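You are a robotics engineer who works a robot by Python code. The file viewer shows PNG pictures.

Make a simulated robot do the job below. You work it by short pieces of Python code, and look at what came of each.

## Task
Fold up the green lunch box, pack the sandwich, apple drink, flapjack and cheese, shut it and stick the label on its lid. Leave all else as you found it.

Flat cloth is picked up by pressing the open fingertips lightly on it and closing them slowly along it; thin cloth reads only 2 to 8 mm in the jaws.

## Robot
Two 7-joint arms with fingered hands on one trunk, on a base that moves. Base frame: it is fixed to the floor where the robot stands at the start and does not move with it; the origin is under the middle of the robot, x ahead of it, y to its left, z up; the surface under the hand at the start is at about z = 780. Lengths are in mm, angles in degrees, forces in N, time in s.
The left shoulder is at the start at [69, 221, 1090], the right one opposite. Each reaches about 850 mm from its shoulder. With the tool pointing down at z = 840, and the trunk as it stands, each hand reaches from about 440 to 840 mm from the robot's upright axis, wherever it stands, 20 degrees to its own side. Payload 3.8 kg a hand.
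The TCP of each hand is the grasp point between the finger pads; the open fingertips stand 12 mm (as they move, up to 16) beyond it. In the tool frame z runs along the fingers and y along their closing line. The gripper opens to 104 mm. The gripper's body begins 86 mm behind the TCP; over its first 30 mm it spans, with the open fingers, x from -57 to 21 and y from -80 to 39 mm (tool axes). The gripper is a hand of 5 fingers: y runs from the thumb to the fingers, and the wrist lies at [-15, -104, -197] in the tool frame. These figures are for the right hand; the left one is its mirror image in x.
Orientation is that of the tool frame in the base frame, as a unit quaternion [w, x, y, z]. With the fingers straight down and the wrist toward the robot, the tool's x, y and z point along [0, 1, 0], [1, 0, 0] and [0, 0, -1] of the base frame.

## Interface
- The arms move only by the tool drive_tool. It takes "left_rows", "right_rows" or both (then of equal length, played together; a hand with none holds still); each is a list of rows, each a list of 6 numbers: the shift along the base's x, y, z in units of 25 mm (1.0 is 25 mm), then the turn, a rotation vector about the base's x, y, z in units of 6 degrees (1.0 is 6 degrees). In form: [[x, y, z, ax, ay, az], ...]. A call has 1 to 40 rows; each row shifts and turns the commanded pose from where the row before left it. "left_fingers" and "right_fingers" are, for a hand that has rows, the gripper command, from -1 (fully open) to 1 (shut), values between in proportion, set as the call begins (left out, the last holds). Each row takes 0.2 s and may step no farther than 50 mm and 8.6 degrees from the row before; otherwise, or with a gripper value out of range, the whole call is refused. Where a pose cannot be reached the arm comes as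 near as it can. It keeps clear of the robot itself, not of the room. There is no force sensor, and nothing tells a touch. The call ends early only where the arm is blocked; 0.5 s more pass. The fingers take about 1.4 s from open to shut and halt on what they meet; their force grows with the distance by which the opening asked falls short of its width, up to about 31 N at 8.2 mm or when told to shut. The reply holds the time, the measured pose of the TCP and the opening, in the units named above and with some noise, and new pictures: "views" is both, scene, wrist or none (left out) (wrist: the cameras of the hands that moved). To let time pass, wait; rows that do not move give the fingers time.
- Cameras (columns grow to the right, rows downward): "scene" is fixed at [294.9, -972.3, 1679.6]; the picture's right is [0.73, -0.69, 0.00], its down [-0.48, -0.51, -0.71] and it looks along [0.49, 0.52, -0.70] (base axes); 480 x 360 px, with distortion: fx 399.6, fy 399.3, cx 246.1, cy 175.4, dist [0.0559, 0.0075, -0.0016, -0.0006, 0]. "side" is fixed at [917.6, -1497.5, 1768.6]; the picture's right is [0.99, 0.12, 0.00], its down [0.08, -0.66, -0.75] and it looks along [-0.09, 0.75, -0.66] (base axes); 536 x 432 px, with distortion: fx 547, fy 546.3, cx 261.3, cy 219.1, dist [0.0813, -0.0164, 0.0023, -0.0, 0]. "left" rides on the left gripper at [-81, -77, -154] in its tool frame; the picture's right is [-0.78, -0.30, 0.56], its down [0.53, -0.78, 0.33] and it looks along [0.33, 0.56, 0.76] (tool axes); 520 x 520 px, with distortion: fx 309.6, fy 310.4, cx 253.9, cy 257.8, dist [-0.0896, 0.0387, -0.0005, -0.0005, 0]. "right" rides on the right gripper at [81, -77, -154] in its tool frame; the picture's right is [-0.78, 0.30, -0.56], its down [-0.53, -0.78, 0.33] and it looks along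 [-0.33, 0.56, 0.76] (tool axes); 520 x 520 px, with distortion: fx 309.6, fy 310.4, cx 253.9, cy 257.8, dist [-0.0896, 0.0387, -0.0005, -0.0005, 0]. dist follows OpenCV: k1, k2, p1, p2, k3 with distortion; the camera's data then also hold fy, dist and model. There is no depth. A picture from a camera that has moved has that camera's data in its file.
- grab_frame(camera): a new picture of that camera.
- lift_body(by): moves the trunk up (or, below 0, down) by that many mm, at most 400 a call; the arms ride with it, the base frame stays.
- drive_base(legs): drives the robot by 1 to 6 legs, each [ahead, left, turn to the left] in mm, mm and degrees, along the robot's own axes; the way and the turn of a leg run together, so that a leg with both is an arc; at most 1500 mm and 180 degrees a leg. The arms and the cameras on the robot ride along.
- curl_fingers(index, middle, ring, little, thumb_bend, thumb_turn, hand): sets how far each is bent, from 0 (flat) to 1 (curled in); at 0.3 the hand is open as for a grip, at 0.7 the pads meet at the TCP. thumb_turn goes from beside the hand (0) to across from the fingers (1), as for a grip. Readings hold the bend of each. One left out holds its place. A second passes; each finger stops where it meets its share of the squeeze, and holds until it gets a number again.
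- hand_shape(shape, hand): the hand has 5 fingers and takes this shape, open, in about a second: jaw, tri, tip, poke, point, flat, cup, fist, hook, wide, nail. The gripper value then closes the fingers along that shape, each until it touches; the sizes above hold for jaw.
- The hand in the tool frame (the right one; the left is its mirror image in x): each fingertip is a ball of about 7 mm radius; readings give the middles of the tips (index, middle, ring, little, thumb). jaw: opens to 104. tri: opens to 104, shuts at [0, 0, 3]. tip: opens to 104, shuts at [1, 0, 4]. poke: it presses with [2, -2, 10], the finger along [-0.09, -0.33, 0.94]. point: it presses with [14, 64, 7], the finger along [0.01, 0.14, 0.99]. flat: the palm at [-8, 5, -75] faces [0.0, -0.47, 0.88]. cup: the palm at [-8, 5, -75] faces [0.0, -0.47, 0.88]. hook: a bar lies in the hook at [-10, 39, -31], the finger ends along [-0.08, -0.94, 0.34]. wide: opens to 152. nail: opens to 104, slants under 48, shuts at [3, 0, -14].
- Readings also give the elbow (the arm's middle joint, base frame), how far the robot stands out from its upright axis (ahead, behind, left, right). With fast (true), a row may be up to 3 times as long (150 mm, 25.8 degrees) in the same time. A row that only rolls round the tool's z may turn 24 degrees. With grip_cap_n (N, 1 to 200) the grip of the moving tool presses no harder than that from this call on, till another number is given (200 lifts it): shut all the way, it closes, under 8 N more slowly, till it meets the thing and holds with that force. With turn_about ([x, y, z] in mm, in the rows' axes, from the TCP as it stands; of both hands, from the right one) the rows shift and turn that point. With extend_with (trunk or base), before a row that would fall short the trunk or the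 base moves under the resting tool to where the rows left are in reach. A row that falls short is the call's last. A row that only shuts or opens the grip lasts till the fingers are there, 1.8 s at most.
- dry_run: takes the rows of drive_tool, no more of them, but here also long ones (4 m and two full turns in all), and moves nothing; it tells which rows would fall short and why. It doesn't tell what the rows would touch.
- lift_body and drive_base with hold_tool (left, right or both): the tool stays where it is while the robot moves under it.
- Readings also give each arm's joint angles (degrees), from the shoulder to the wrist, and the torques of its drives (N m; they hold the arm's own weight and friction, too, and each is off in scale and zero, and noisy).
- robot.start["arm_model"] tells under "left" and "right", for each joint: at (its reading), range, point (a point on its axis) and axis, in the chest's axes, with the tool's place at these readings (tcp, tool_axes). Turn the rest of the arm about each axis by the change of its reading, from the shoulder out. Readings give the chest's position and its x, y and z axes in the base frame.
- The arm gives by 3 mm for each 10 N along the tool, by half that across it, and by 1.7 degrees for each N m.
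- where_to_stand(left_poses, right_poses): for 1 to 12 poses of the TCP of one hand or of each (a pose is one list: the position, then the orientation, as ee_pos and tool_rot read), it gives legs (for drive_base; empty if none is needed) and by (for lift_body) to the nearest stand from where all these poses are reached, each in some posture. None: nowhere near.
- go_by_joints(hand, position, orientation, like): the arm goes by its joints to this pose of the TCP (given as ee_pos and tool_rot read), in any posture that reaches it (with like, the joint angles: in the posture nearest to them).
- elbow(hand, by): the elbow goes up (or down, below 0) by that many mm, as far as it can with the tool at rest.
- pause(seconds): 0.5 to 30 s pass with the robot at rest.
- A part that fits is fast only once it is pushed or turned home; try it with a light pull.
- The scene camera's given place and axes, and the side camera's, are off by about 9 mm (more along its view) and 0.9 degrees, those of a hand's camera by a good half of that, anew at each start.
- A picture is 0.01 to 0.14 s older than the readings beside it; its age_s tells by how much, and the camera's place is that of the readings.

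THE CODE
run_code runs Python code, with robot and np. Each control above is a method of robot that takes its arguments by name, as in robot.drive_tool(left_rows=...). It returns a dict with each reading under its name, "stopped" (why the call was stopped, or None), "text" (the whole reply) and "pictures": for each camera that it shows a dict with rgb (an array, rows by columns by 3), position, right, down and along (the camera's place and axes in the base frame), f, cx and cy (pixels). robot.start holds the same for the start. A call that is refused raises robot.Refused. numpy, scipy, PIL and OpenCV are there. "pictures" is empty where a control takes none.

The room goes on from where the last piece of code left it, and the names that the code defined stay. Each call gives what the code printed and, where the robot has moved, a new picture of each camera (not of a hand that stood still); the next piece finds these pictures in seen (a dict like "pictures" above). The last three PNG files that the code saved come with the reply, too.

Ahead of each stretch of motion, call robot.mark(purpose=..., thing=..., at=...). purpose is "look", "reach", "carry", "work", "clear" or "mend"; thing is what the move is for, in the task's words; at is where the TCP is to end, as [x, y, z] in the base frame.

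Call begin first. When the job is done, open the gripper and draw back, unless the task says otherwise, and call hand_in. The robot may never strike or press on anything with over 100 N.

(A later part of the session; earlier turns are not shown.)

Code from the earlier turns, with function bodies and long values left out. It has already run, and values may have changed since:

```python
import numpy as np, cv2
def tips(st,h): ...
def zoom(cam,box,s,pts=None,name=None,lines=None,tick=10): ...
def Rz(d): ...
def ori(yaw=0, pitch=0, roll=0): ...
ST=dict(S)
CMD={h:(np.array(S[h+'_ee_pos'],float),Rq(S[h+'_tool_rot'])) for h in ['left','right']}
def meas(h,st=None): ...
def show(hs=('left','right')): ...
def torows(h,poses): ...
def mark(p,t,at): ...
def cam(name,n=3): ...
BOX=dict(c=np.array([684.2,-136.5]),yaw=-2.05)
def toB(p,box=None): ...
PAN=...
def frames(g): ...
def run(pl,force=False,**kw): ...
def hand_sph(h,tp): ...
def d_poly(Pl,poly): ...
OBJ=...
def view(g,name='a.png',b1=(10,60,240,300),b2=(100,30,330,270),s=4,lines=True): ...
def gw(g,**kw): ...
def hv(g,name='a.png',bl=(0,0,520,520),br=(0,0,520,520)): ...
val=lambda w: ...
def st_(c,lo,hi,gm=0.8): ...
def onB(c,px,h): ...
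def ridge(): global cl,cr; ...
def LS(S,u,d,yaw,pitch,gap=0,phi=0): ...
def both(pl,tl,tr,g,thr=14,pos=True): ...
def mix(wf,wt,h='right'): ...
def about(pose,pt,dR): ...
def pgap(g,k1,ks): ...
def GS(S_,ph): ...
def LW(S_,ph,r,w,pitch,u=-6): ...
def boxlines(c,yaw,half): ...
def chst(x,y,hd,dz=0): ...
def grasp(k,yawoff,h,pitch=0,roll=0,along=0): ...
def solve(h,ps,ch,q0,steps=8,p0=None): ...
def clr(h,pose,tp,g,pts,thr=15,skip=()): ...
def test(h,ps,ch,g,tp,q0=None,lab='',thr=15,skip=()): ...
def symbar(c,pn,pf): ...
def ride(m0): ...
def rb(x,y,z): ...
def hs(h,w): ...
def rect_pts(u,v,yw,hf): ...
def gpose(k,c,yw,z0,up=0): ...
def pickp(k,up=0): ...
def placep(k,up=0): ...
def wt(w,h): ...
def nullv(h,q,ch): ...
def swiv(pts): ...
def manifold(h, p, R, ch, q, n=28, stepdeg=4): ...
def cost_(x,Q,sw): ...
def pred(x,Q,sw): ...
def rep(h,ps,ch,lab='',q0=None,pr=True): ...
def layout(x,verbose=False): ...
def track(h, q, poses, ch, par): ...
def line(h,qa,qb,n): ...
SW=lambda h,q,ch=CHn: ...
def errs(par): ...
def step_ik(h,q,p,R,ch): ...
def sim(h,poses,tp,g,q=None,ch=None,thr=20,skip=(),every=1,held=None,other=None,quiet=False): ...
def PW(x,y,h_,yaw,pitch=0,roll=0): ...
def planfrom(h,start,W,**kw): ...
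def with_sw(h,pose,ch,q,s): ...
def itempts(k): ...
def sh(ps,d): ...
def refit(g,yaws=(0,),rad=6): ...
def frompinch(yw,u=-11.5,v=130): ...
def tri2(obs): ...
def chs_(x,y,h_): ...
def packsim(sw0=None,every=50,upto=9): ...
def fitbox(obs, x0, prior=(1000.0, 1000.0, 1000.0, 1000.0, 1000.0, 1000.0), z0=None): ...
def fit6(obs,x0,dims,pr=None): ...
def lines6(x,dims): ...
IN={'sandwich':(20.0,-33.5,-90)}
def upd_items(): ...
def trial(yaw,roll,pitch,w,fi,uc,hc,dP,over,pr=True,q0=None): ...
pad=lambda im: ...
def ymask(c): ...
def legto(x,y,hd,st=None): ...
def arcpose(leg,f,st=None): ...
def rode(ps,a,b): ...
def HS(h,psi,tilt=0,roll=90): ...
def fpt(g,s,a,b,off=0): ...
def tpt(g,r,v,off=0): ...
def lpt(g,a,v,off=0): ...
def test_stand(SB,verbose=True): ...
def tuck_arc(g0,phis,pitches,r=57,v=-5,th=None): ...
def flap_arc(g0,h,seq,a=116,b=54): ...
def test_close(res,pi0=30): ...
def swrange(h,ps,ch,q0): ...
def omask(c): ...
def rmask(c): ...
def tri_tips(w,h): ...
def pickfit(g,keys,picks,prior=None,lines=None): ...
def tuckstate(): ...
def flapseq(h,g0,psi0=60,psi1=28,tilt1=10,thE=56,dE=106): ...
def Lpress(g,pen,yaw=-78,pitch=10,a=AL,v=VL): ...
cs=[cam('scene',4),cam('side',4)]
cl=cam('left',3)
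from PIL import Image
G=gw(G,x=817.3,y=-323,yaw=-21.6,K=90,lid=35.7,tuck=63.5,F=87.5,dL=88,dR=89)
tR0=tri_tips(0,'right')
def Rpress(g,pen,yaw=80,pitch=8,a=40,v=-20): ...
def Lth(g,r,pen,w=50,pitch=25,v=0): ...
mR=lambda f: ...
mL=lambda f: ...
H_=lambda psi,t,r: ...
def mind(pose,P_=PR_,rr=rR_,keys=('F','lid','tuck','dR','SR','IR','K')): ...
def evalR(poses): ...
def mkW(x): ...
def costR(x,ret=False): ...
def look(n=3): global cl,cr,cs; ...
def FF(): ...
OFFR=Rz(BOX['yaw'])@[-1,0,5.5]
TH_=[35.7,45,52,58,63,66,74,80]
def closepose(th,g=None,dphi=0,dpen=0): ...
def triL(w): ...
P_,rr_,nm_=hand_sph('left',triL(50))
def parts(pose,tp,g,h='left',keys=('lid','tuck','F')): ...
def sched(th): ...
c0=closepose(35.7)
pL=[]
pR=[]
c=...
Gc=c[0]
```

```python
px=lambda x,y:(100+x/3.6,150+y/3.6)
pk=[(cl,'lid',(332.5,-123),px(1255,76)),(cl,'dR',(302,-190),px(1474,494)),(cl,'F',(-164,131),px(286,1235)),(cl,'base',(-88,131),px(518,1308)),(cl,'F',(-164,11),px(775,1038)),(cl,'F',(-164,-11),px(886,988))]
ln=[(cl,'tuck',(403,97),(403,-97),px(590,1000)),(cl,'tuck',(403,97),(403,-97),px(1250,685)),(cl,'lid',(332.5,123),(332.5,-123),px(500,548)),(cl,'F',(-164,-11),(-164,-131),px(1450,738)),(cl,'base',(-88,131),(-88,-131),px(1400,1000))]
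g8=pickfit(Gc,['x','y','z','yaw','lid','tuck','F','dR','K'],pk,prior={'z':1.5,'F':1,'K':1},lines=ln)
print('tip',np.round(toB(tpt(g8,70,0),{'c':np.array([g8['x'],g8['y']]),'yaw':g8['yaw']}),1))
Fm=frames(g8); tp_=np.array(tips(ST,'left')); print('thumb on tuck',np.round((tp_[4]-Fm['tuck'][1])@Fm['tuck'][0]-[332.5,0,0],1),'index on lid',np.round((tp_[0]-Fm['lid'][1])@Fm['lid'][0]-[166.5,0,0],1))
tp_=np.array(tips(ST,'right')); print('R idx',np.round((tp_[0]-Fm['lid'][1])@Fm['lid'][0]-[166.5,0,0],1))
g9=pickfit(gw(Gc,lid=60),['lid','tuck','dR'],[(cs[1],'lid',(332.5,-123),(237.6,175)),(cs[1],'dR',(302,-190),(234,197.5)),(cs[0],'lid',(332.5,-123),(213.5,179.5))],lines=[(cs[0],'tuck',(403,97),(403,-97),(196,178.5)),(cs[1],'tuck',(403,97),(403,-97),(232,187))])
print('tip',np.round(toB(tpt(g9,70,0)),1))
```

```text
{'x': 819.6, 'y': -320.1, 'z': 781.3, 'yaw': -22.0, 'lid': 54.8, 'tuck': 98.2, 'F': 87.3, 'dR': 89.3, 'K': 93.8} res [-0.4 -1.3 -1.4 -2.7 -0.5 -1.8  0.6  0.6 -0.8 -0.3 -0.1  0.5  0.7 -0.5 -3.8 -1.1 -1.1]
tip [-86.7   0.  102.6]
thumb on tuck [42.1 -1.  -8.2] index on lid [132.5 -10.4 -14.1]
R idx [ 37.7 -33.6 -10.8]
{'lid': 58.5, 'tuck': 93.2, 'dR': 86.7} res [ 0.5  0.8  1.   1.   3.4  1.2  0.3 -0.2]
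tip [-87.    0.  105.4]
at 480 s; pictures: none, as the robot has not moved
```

```python
pL=[];pR=[]
for th in (58.5,60.5,62.5,64.5,66.5,68.5,70.3,71.3):
    c=closepose(th,dphi=-1); pL.append(c[2]); pR.append(c[4])
mark('work','lunch box lid',pL[-1][0])
r=run({'left':pL,'right':pR})
show(); FF(); look(); Gc=gw(c[0],lid=73,tuck=101)
print('L meas-nominal',np.round((meas('left')[0]-c[1][0])@Rz(BOX['yaw']),1),'R',np.round((meas('right')[0]-c[3][0])@Rz(BOX['yaw']),1)); print(np.round(ST['left_fingertips'],1).tolist())
Image.fromarray(zoom(st_(cl,0,140),(60,120,520,520),3.2,tick=20)).save('/tmp/a.png')
view(Gc,'/tmp/b.png',b1=(150,110,310,240),b2=(200,125,360,255),s=5.5)
```

```text
left tcp [ 769.3 -301.3  892.4] err [-3.7  0.9 -0.8] rot err [ 0.2 -0.3 -0.3] w 50.5 tri bend [0.5, 0.51, 0.95, 0.96, 0.51, 1.0] 
   q [61.1, 23.9, -82.8, 108.3, -15.6, -64.4, 79.3] tq [14.58, -2.09, 8.04, 3.04, -1.61, 0.22, 0.04] elb [529.4, 114.1, 992.1]
right tcp [ 862.2 -373.3  881.6] err [ 4.  -2.5  2.7] rot err [ 0.7 -0.4 -0.3] w 0.2 tri bend [0.72, 0.71, 1.0, 1.0, 0.71, 1.0] 
   q [62.8, 35.9, -46.3, 70.7, -92.8, 63.7, 135.4] tq [11.44, 2.32, 3.68, 2.57, -0.04, 0.74, -0.03] elb [485.5, -574.5, 1026.9]
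FL(u,v,h) [ 4.8 -0.2  0.3] FR [-2.7 -1.5 -8.7]
L meas-nominal [ 8.8  2.5 -0.7] R [ 0.4 -0.9 -1.3]
[[-9.3, 32.9, 4.0], [9.4, 32.2, 3.9], [25.3, -6.4, -54.5], [35.9, -8.0, -62.9], [0.6, -33.2, 3.5]]
at 482 s; pictures: scene, right, left, side, a.png, b.png
```

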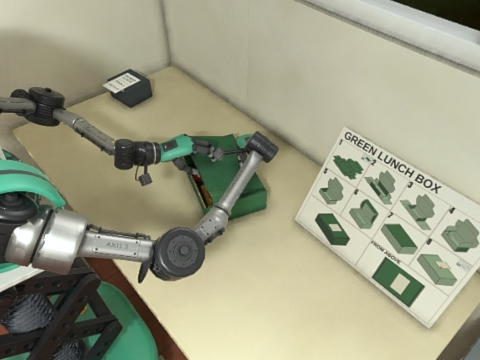

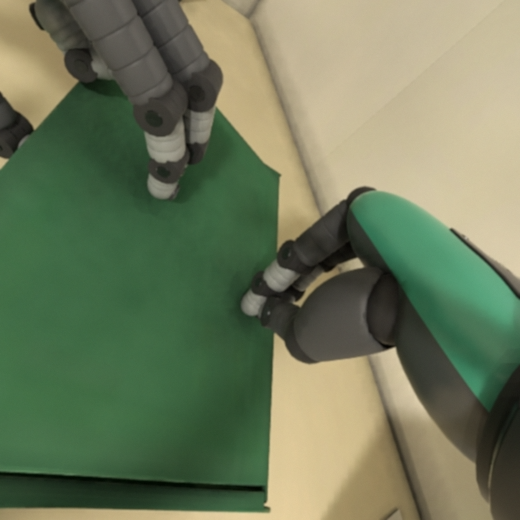

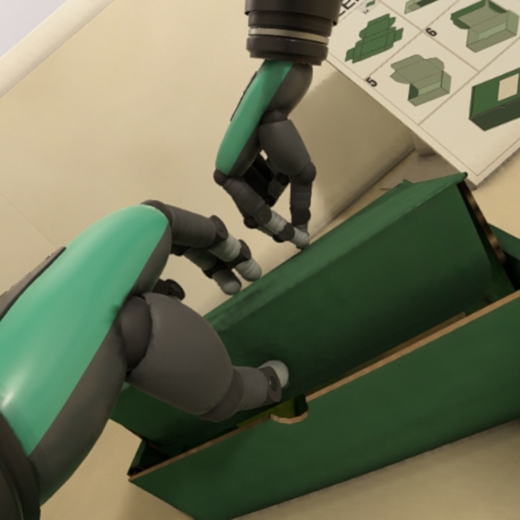

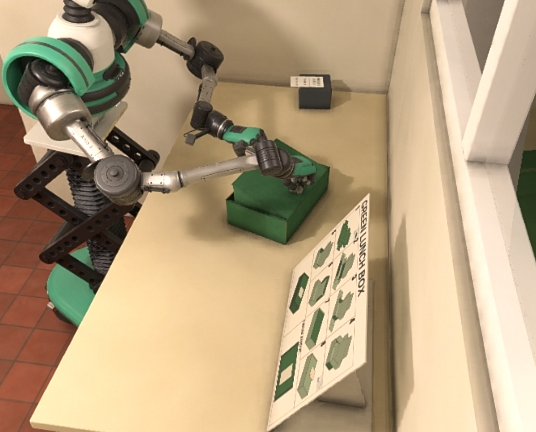

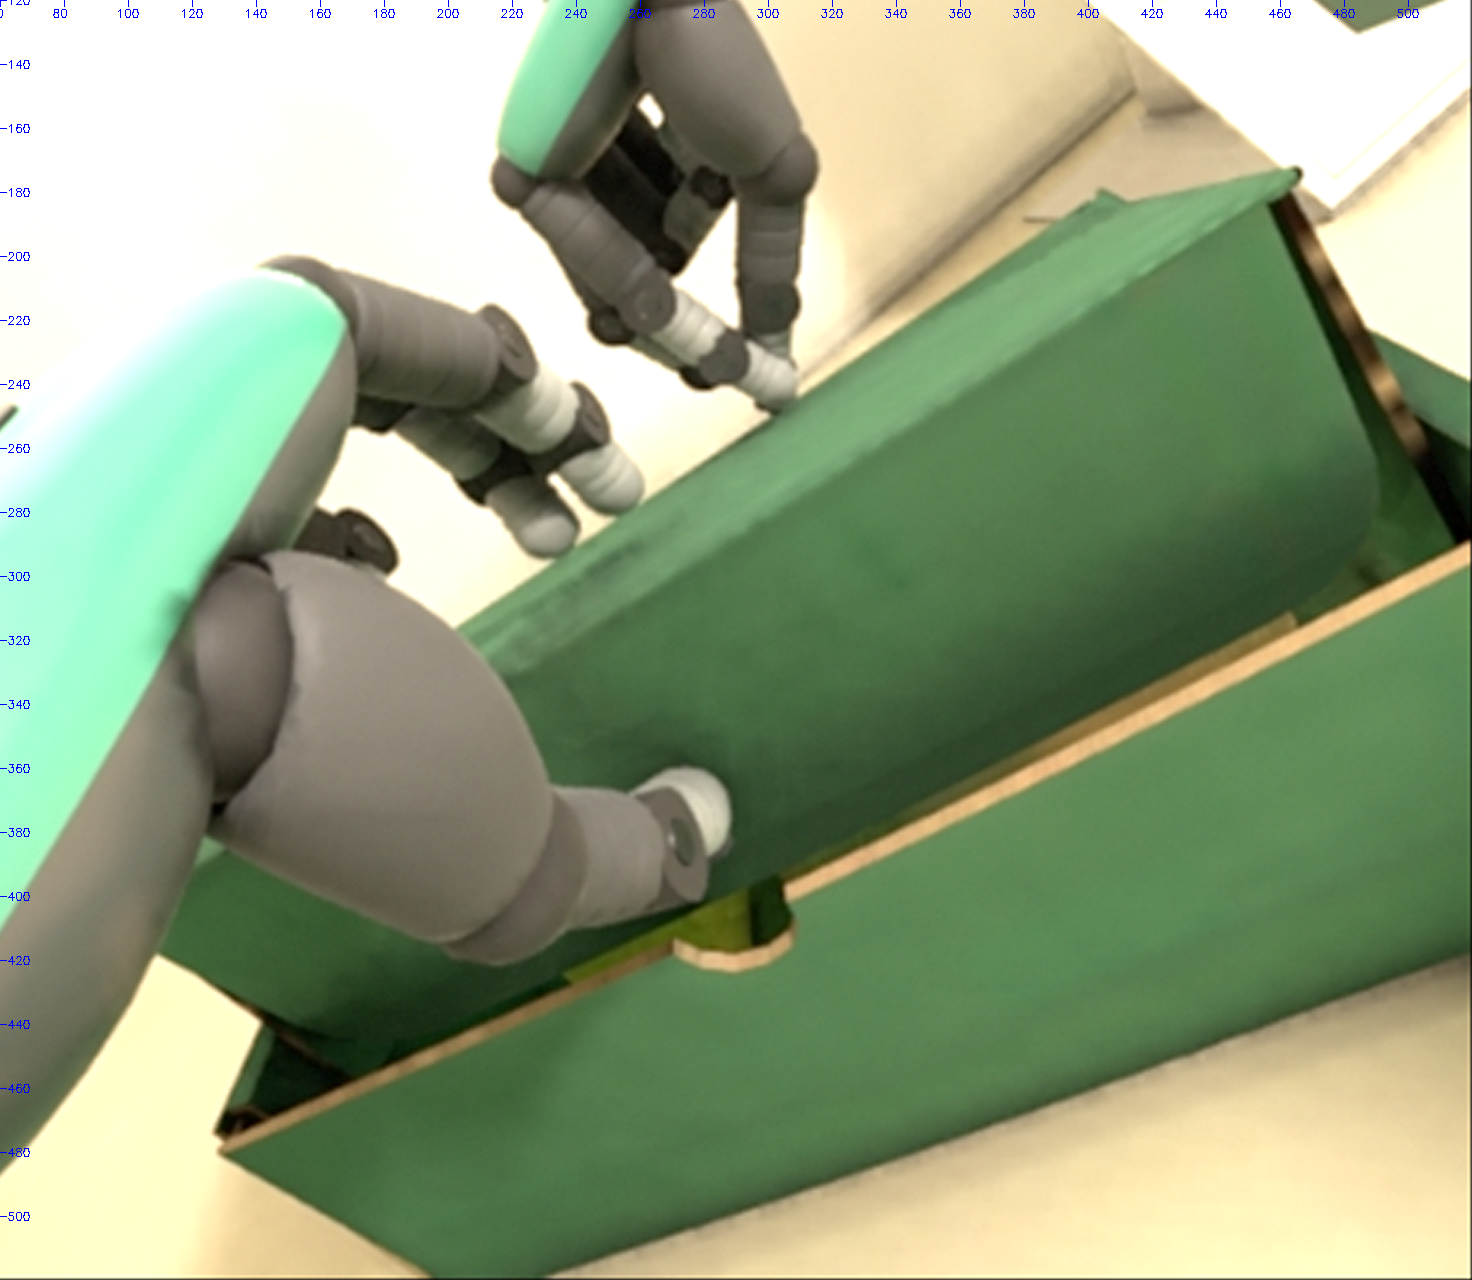

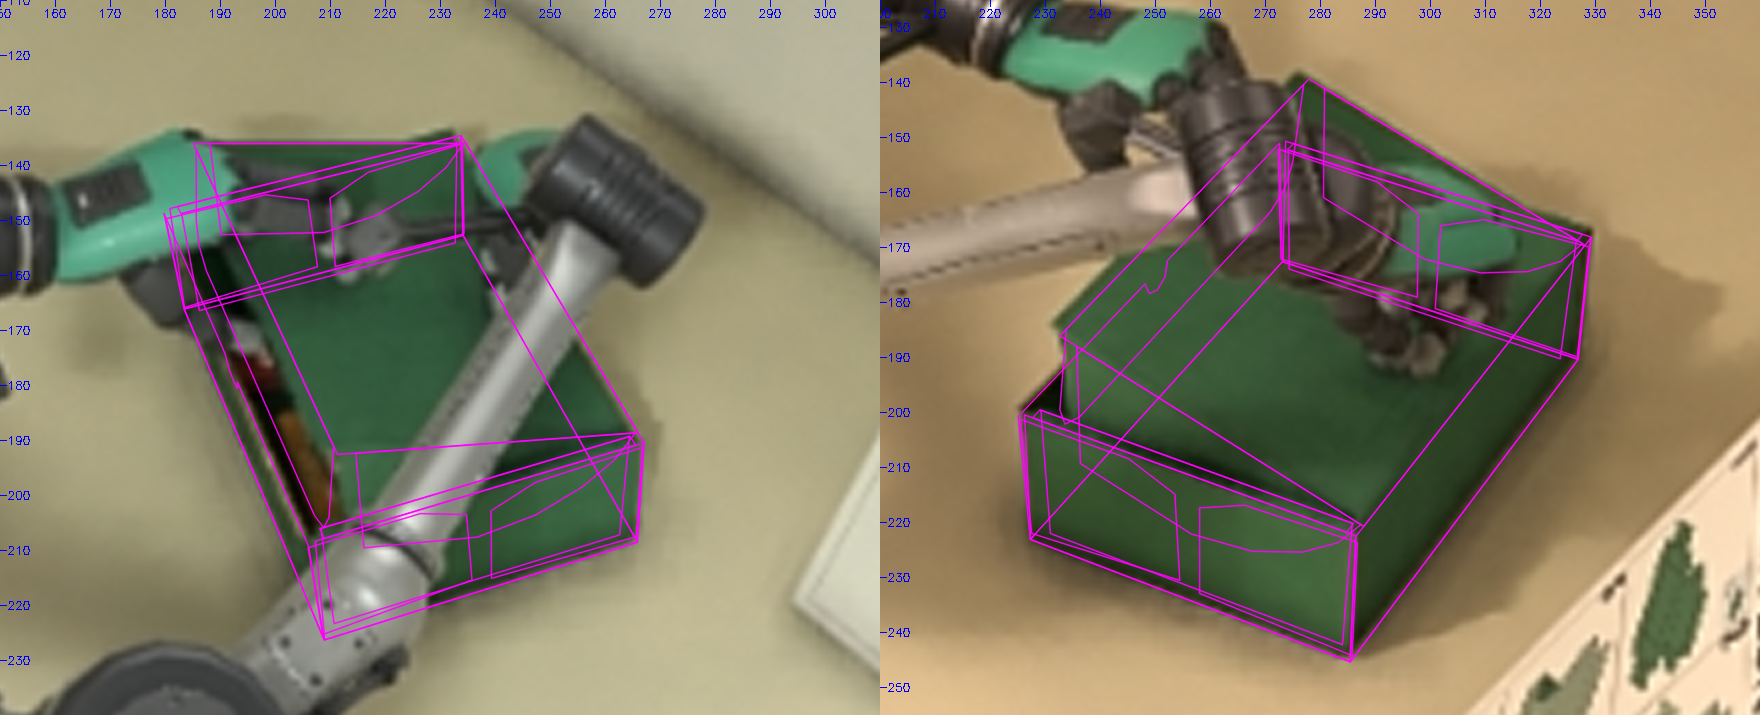

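```python
px=lambda x,y:(60+x/3.2,120+y/3.2)
pk=[(cl,'lid',(332.5,-123),px(1297,175)),(cl,'F',(-164,131),px(222,1147)),(cl,'F',(-164,11),px(674,945)),(cl,'F',(-164,-11),px(786,893)),(cl,'K',(166.5,-131),px(1100,190))]
ln=[(cl,'tuck',(403,97),(403,-97),px(565,975)),(cl,'tuck',(403,97),(403,-97),px(1200,655)),(cl,'lid',(332.5,123),(332.5,-123),px(600,630)),(cl,'F',(-164,-11),(-164,-131),px(1450,562)),(cl,'base',(-88,131),(-88,-131),px(1400,975)),(cl,'base',(-88,131),(-88,-131),px(600,1258))]
g8=pickfit(gw(Gc,tuck=110),['x','y','z','yaw','lid','tuck','F','K'],pk,prior={'z':1.5,'F':1,'K':1},lines=ln)
bx={'c':np.array([g8['x'],g8['y']]),'yaw':g8['yaw']}
print('tip',np.round(toB(tpt(g8,70,0),bx),1),'crease',np.round(toB(tpt(g8,0,0),bx),1))
Fm=frames(g8); tp_=np.array(tips(ST,'left')); print('thumb on tuck',np.round((tp_[4]-Fm['tuck'][1])@Fm['tuck'][0]-[332.5,0,0],1),'index on lid',np.round((tp_[0]-Fm['lid'][1])@Fm['lid'][0]-[166.5,0,0],1),'thumb',np.round(toB(tp_[4],bx)),'idx',np.round(toB(tp_[0],bx)))
Fm=frames(gw(G,lid=72.5)); print('index on lid (G)',np.round((tp_[0]-Fm['lid'][1])@Fm['lid'][0]-[166.5,0,0],1))
```

```text
{'x': 818.2, 'y': -320.5, 'z': 780.5, 'yaw': -21.6, 'lid': 73.3, 'tuck': 114.3, 'F': 87.4, 'K': 90.9} res [ 0.7  0.8 -0.8 -0.1  0.7 -0.4  0.6 -0.4 -2.2  0.3  1.4 -1.1  1.4 -0.4 -0.6  0.3]
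tip [-62.8   0.   55.8] crease [-73.2   0.  125. ]
thumb on tuck [34.   0.6 -8.7] index on lid [120.   -9.7 -18.1] thumb [-77.   1.  90.] idx [-24. -10. 130.]
index on lid (G) [121.7  -7.  -13.8]
at 482 s; pictures: none, as the robot has not moved
```

```python
GL=gw(g8,K=90,lid=74.2)
def Lfin(th,a,pen,w,pitch,v=0):
    R_=ori(BOX['yaw'],pitch,0); t=tri_tips(w,'left'); return (lpt(gw(GL,lid=th),a,v,-(8.3-pen))-R_@((t[0]+t[1])/2)+Rz(BOX['yaw'])@[1.7,1.3,1],R_)
seq=[(74.2,122,-4,60,31),(74.5,125,1,72,24),(76.5,127,3,72,19),(80,128,4,72,16),(83.5,128,5,72,15),(87,128,6,72,15),(90,128,7,72,15),(92,128,8,72,15),(92.5,128,9,72,15),(92.5,128,9,72,15)]
pL=[Lfin(*s) for s in seq]; pR=[sh(Rpress(gw(G,lid=max(s[0]-1.5,71.3)),10),OFFR) for s in seq]
for s,p,p2 in zip(seq,pL,pR):
    g=gw(GL,lid=s[0],tuck=93); pn=Lfin(s[0],s[1],0,s[3],s[4]); print(s,np.round(toB(pn[0]+pn[1]@tri_tips(s[3],'left')[4])),clr('left',pn,tri_tips(s[3],'left'),g,np.zeros((7,3)),9,('table',)))
_=sim('right',pR,tR0,G,thr=30,every=20,skip=tuple(PAN)+tuple(IN),other=('left',pL,tri_tips(72,'left')))
print(np.round(np.array(torows('left',pL)),2)[:3])
```

```text
(74.2, 122, -4, 60, 31) [-91.   4.  84.] F/th8:3 lid/mid8:1 tuck/th8:0
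(74.5, 125, 1, 72, 24) [-109.    4.   87.] lid/mid8:1 tuck/ring5:7
(76.5, 127, 3, 72, 19) [-115.    4.   91.] lid/mid8:1
(80, 128, 4, 72, 16) [-119.    4.   88.] lid/mid8:1
(83.5, 128, 5, 72, 15) [-122.    4.   82.] lid/mid8:1
(87, 128, 6, 72, 15) [-123.    4.   74.] lid/mid8:1
(90, 128, 7, 72, 15) [-123.    4.   67.] lid/idx8:1
(92, 128, 8, 72, 15) [-123.    4.   63.] lid/idx8:1
(92.5, 128, 9, 72, 15) [-124.    4.   62.] lid/idx8:1
(92.5, 128, 9, 72, 15) [-124.    4.   62.] lid/idx8:1
0 [858, -371, 878] m36(j7) d540 sw57 elb [485, -573, 1027] 
9 [857, -370, 865] m37(j7) d541 sw57 elb [483, -572, 1022] 
[[-0.3  0.2 -0.2  0.4  1.  -0. ]
 [-0.4  0.2 -0.1  0.4  1.1  0. ]
 [-0.2  0.1 -0.1  0.3  0.8 -0. ]]
at 482 s; pictures: none, as the robot has not moved
```

```python
pL[0]=sh(pL[0],[0,0,2]); pL[1]=sh(pL[1],[0,0,1])
mark('work','lunch box lid',pL[-1][0])
r=run({'left':pL,'right':pR},left_fingers=val(72))
show(); FF(); look(); Gc=gw(G,lid=90,tuck=92)
tp_=np.array(tips(ST,'left')); print('L idx',np.round(toB(tp_[0]),1),'R idx',np.round(toB(tips(ST,'right')[0]),1))
hv(Gc,'/tmp/a.png')
view(Gc,'/tmp/b.png',b1=(150,110,310,240),b2=(200,125,360,255),s=5.5,lines=False)
```

```text
left tcp [ 742.3 -288.6  854.8] err [-0.8  0.6  8.4] rot err [-0.4 -2.  -0.4] w 73.8 tri bend [0.42, 0.42, 0.95, 0.96, 0.41, 0.99] 
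   q [63.5, 22.8, -80.1, 107.5, 9.9, -70.6, 67.8] tq [6.33, 0.06, 1.29, 0.88, 1.33, -0.26, 0.0] elb [539.8, 106.1, 999.7]
right tcp [ 860.7 -370.8  869.9] err [ 3.9 -0.6  4.6] rot err [ 0.3 -0.9 -0.3] w 0.2 tri bend [0.72, 0.72, 1.0, 1.0, 0.71, 1.0] 
   q [61.7, 35.6, -46.6, 70.3, -93.1, 62.4, 134.4] tq [11.56, 1.29, 3.37, 2.75, 0.06, 0.28, 0.07] elb [486.2, -571.8, 1022.5]
FL(u,v,h) [  1.1  -2.5 -15.6] FR [-1.9  1.3 -9.2]
L idx [-41.   -4.2  84.1] R idx [ 50.2 -29.9  88.1]
at 484 s; pictures: scene, right, left, side, a.png, b.png
```

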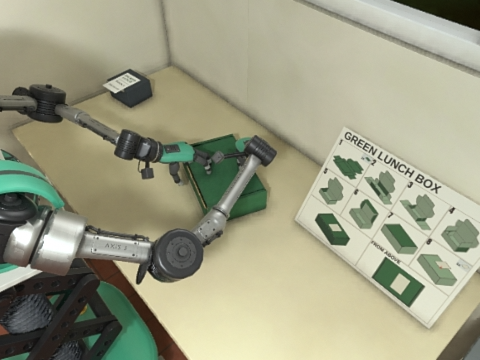

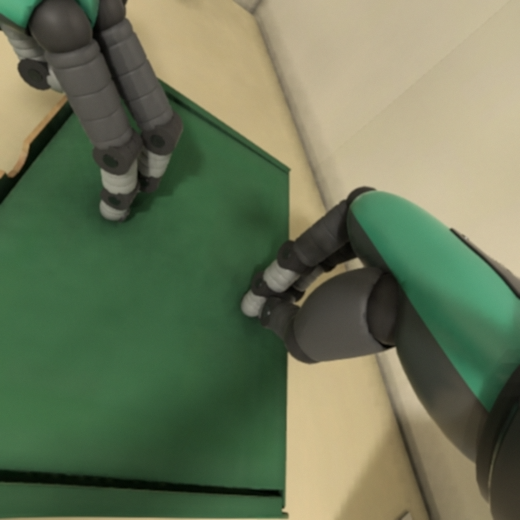

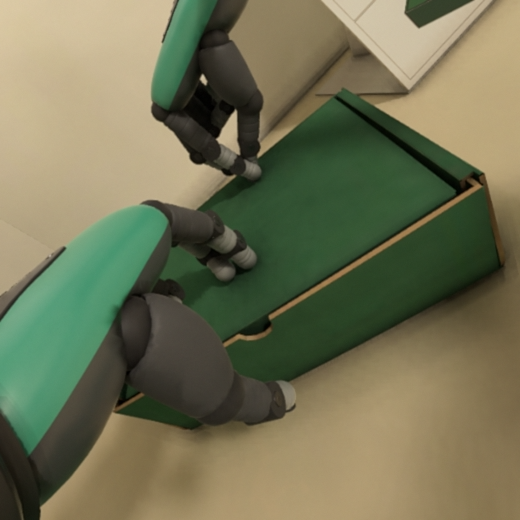

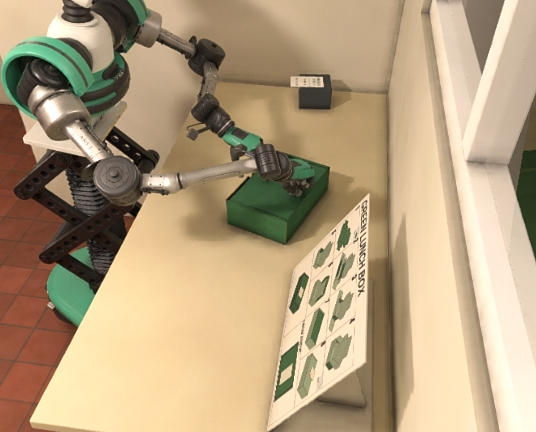

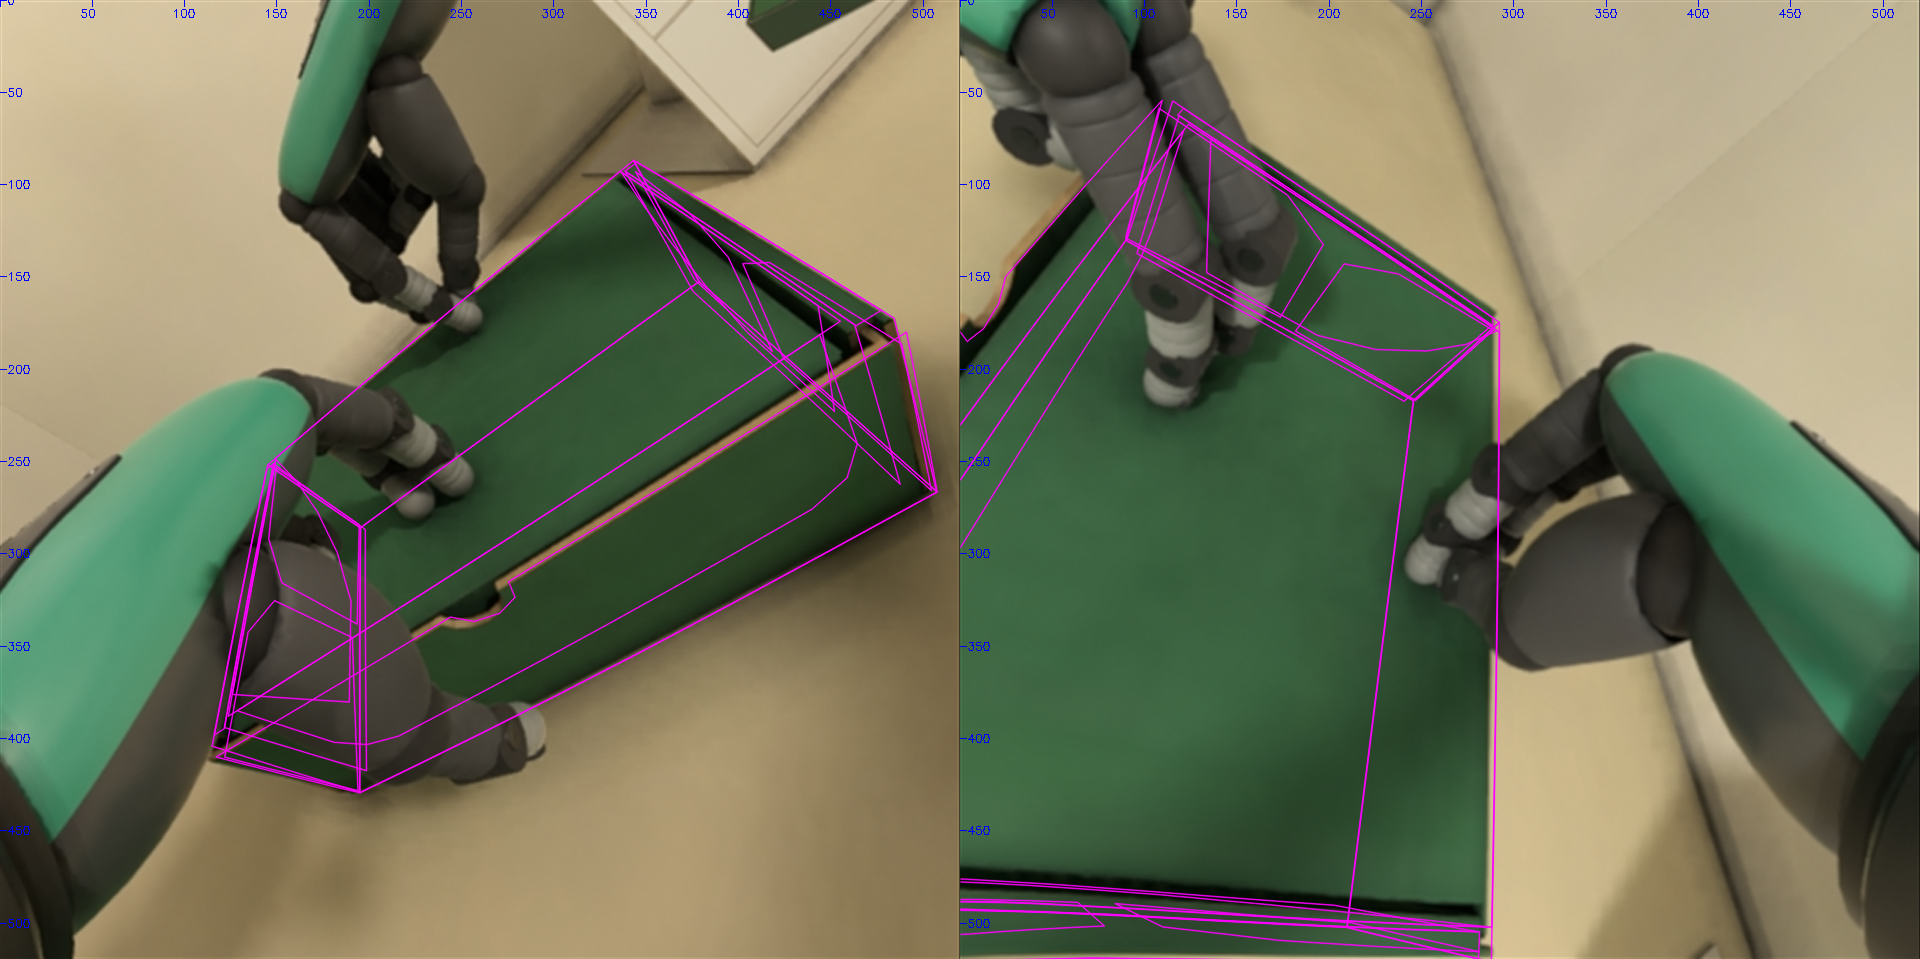

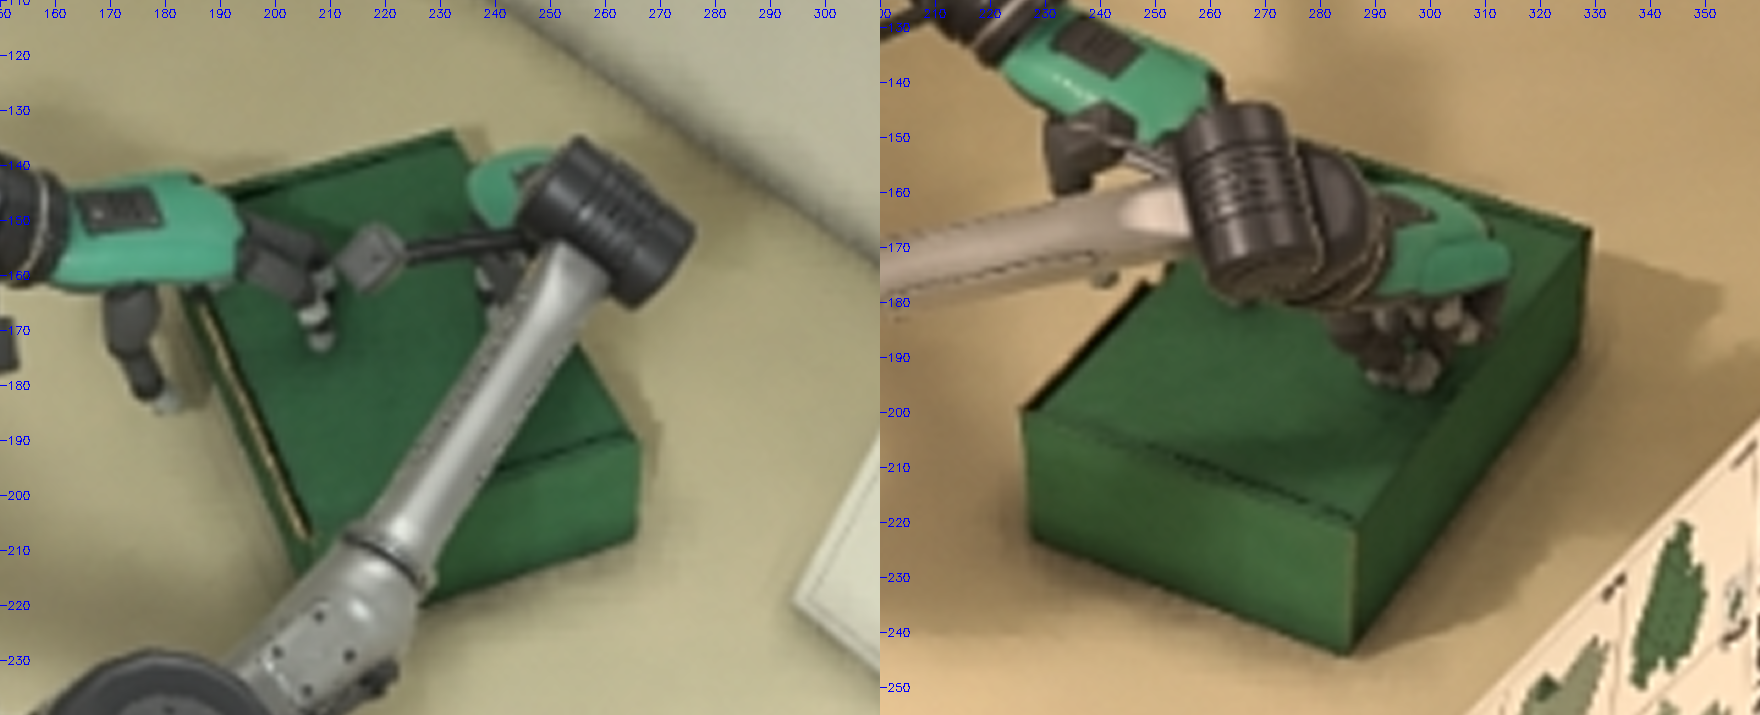

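```python
pL=[sh(CMD['left'],[0,0,z]) for z in (6,14,24,36,46,50)]; pR=[sh(CMD['right'],[0,0,z]) for z in (2,5,9,13,16,17)]
mark('clear','lunch box lid',pL[-1][0])
r=run({'left':pL,'right':pR})
show(); FF(); look()
print('L idx',np.round(toB(tips(ST,'left')[0]),1),'R idx',np.round(toB(tips(ST,'right')[0]),1))
hv(Gc,'/tmp/a.png')
view(Gc,'/tmp/b.png',b1=(150,110,310,240),b2=(200,125,360,255),s=5.5,lines=False)
```

```text
left tcp [ 742.3 -287.9  895.6] err [-0.8  1.3 -0.8] rot err [ 0.  -0.4 -0.4] w 73.8 tri bend [0.42, 0.42, 0.95, 0.96, 0.41, 0.99] 
   q [67.5, 22.5, -77.1, 109.9, 17.0, -75.1, 65.1] tq [14.52, -2.12, 7.34, 3.04, -0.76, 0.26, -0.01] elb [552.4, 103.9, 1018.4]
right tcp [ 859.8 -372.   879.9] err [ 3.  -1.8 -2.4] rot err [ 0.5 -0.4 -0.2] w 0.2 tri bend [0.72, 0.72, 1.0, 1.0, 0.71, 1.0] 
   q [62.4, 36.3, -46.6, 71.7, -93.1, 63.6, 136.0] tq [17.5, 1.56, 7.36, 3.66, 0.55, -0.72, 0.04] elb [482.9, -575.9, 1026.1]
FL(u,v,h) [-0.6  0.3 -0. ] FR [ 0.2  0.4 -0.5]
L idx [-41.   -3.6 123.7] R idx [ 49.8 -30.4  97. ]
at 486 s; pictures: scene, right, left, side, a.png, b.png
```

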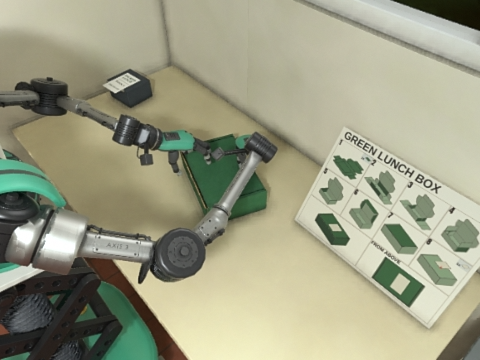

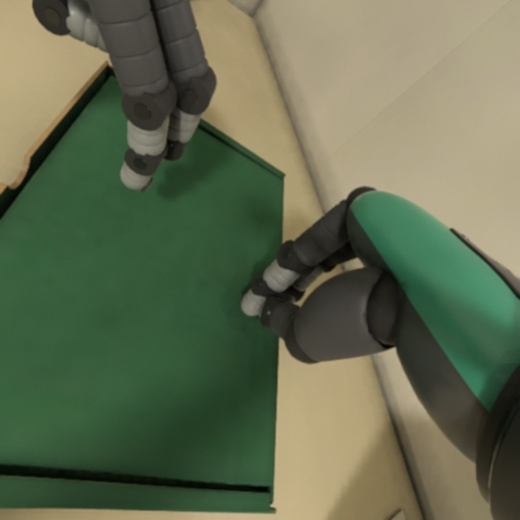

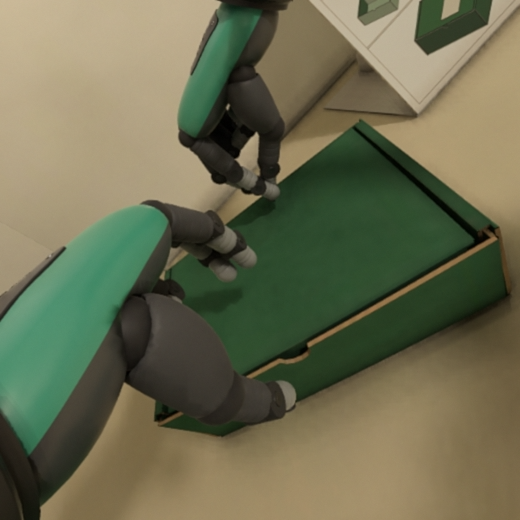

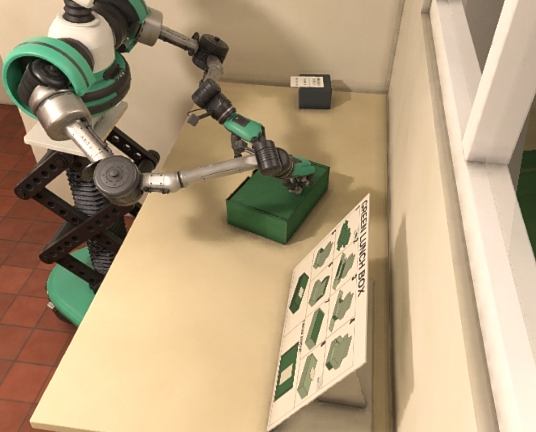

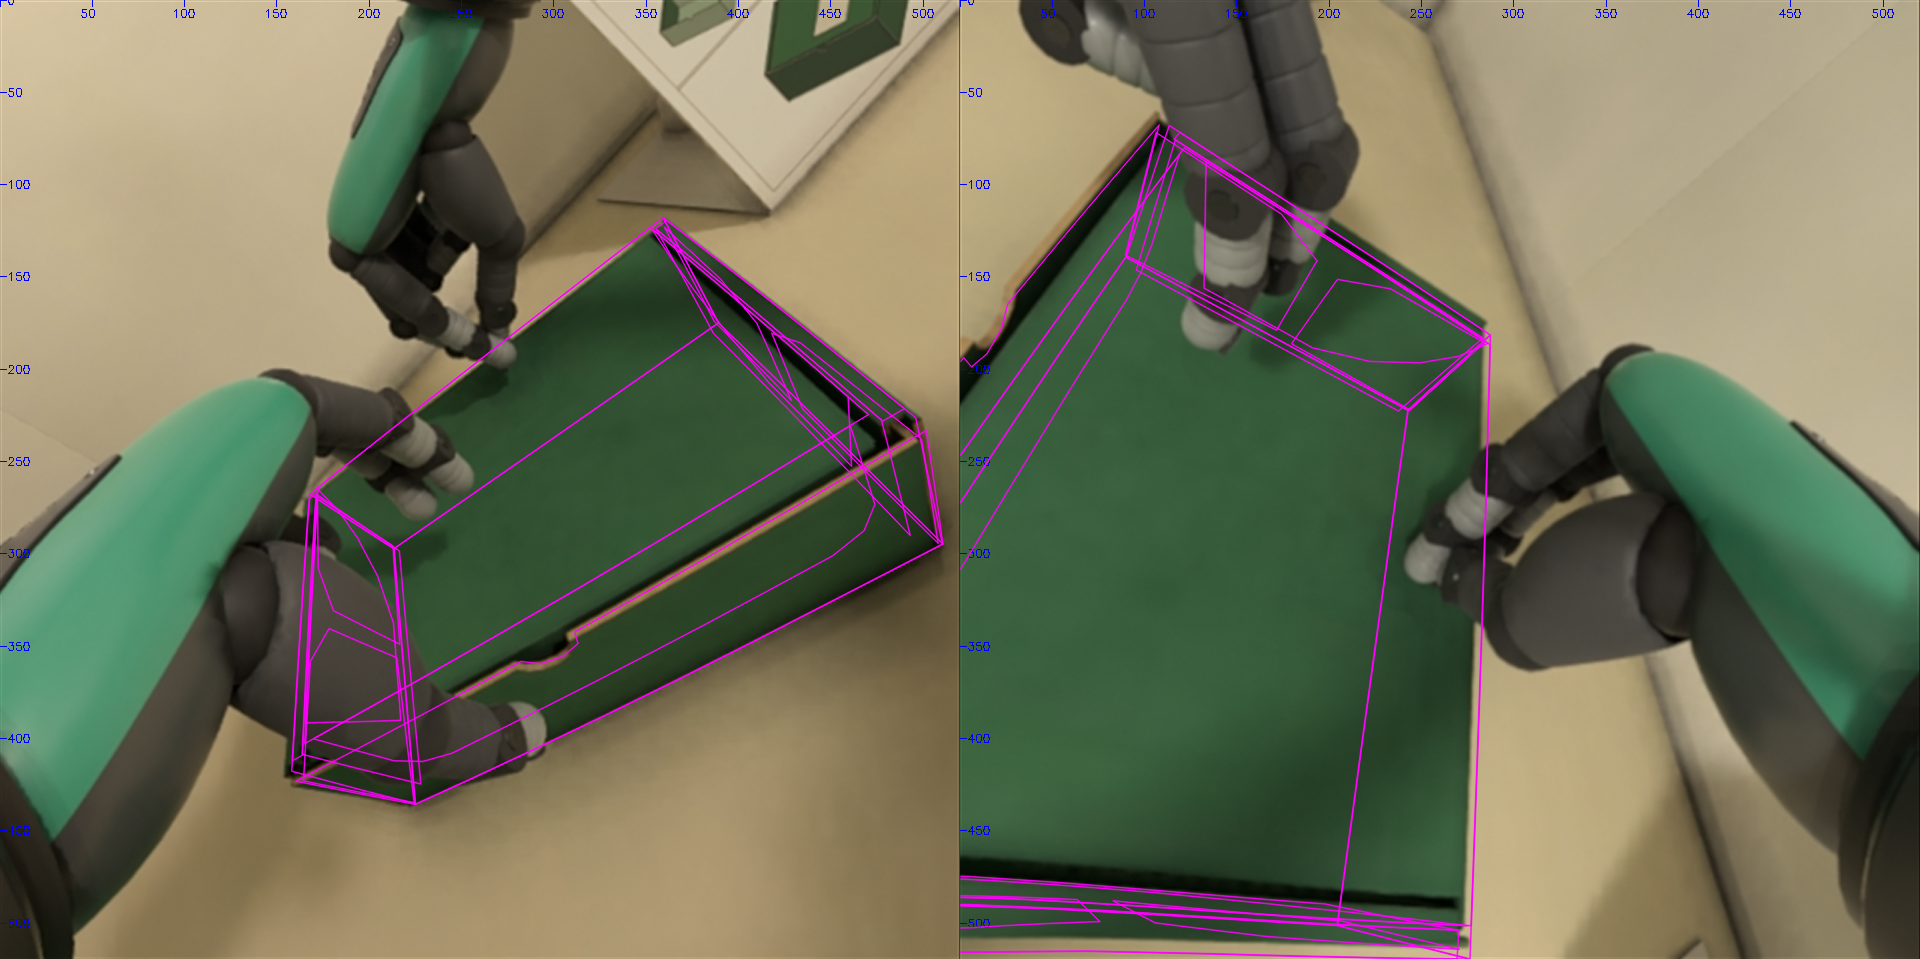

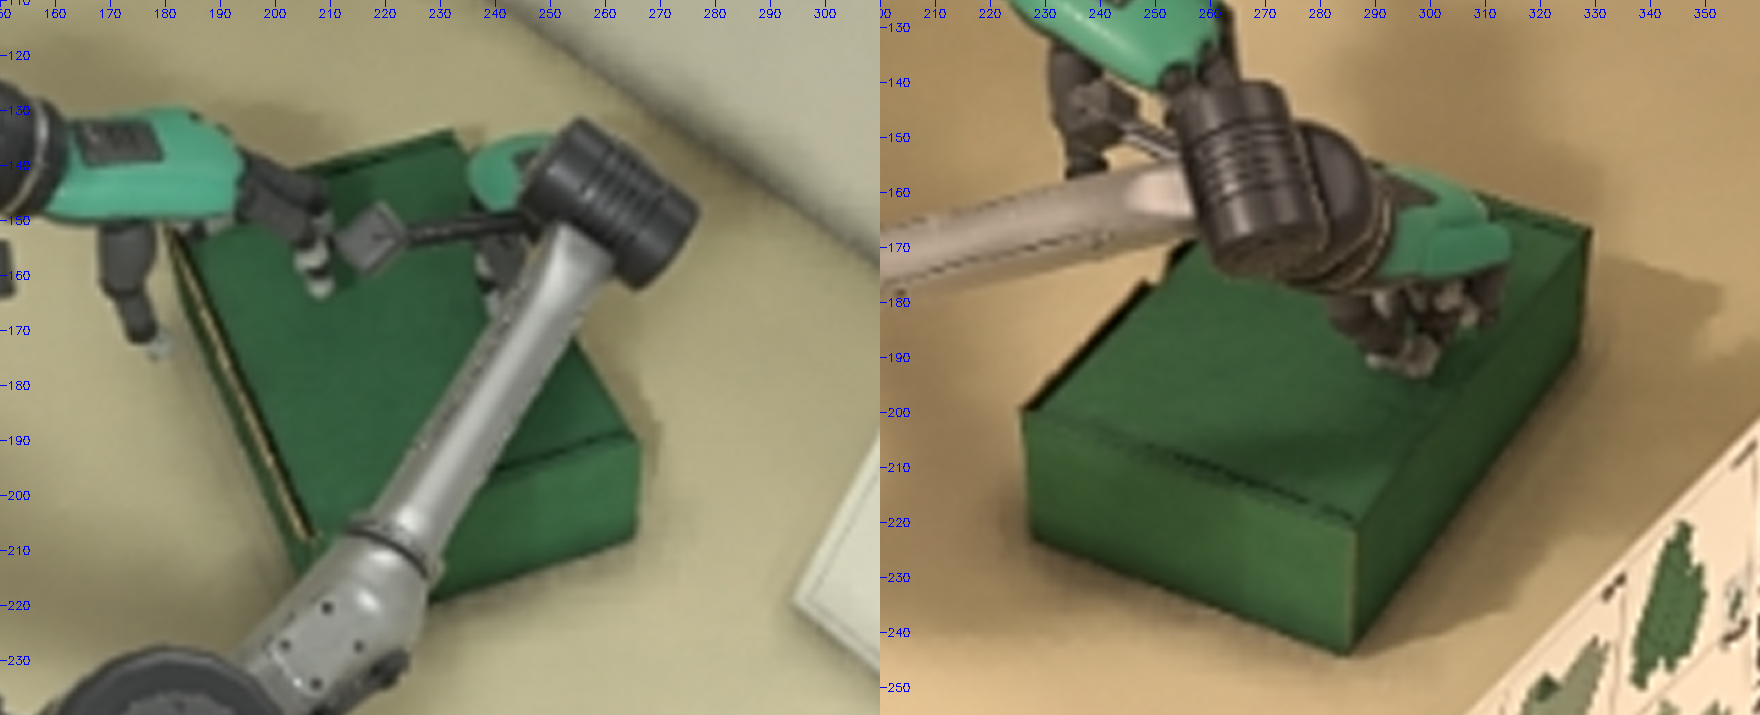

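```python
G=gw(G,lid=92.3,tuck=92,K=90,dL=89,dR=89)
c1=cam('scene',8); c2=cam('side',8)
LB=np.array([[789,310,856],[796,238,856],[911,248,856],[904,325,856],[789,310,856]],float)
a=zoom(c1,(92,60,162,115),13,lines=[LB]+boxlines(*OBJ['disp'])); b=zoom(c2,(278,62,348,117),13,lines=[LB]+boxlines(*OBJ['disp']))
a2=zoom(c1,(92,60,162,115),13); b2=zoom(c2,(278,62,348,117),13)
Image.fromarray(np.vstack([np.hstack([a,b]),np.hstack([a2,b2])])).save('/tmp/a.png')
Image.fromarray(zoom(c1,(295,190,480,335),9)).save('/tmp/b.png')
import glob,os; print([(f,os.path.getsize(f)) for f in glob.glob('*.png')+glob.glob('/tmp/*.png')][:60])
```

```text
[('side1.png', 359000), ('s0.png', 875132), ('a.png', 1557471), ('c.png', 756362), ('s1.png', 1168903), ('l.png', 601315), ('hand1.png', 649092), ('c1.png', 1638084), ('b.png', 1095909), ('/tmp/a.png', 1076602), ('/tmp/b.png', 1056314)]
at 486 s; pictures: a.png, b.png
```

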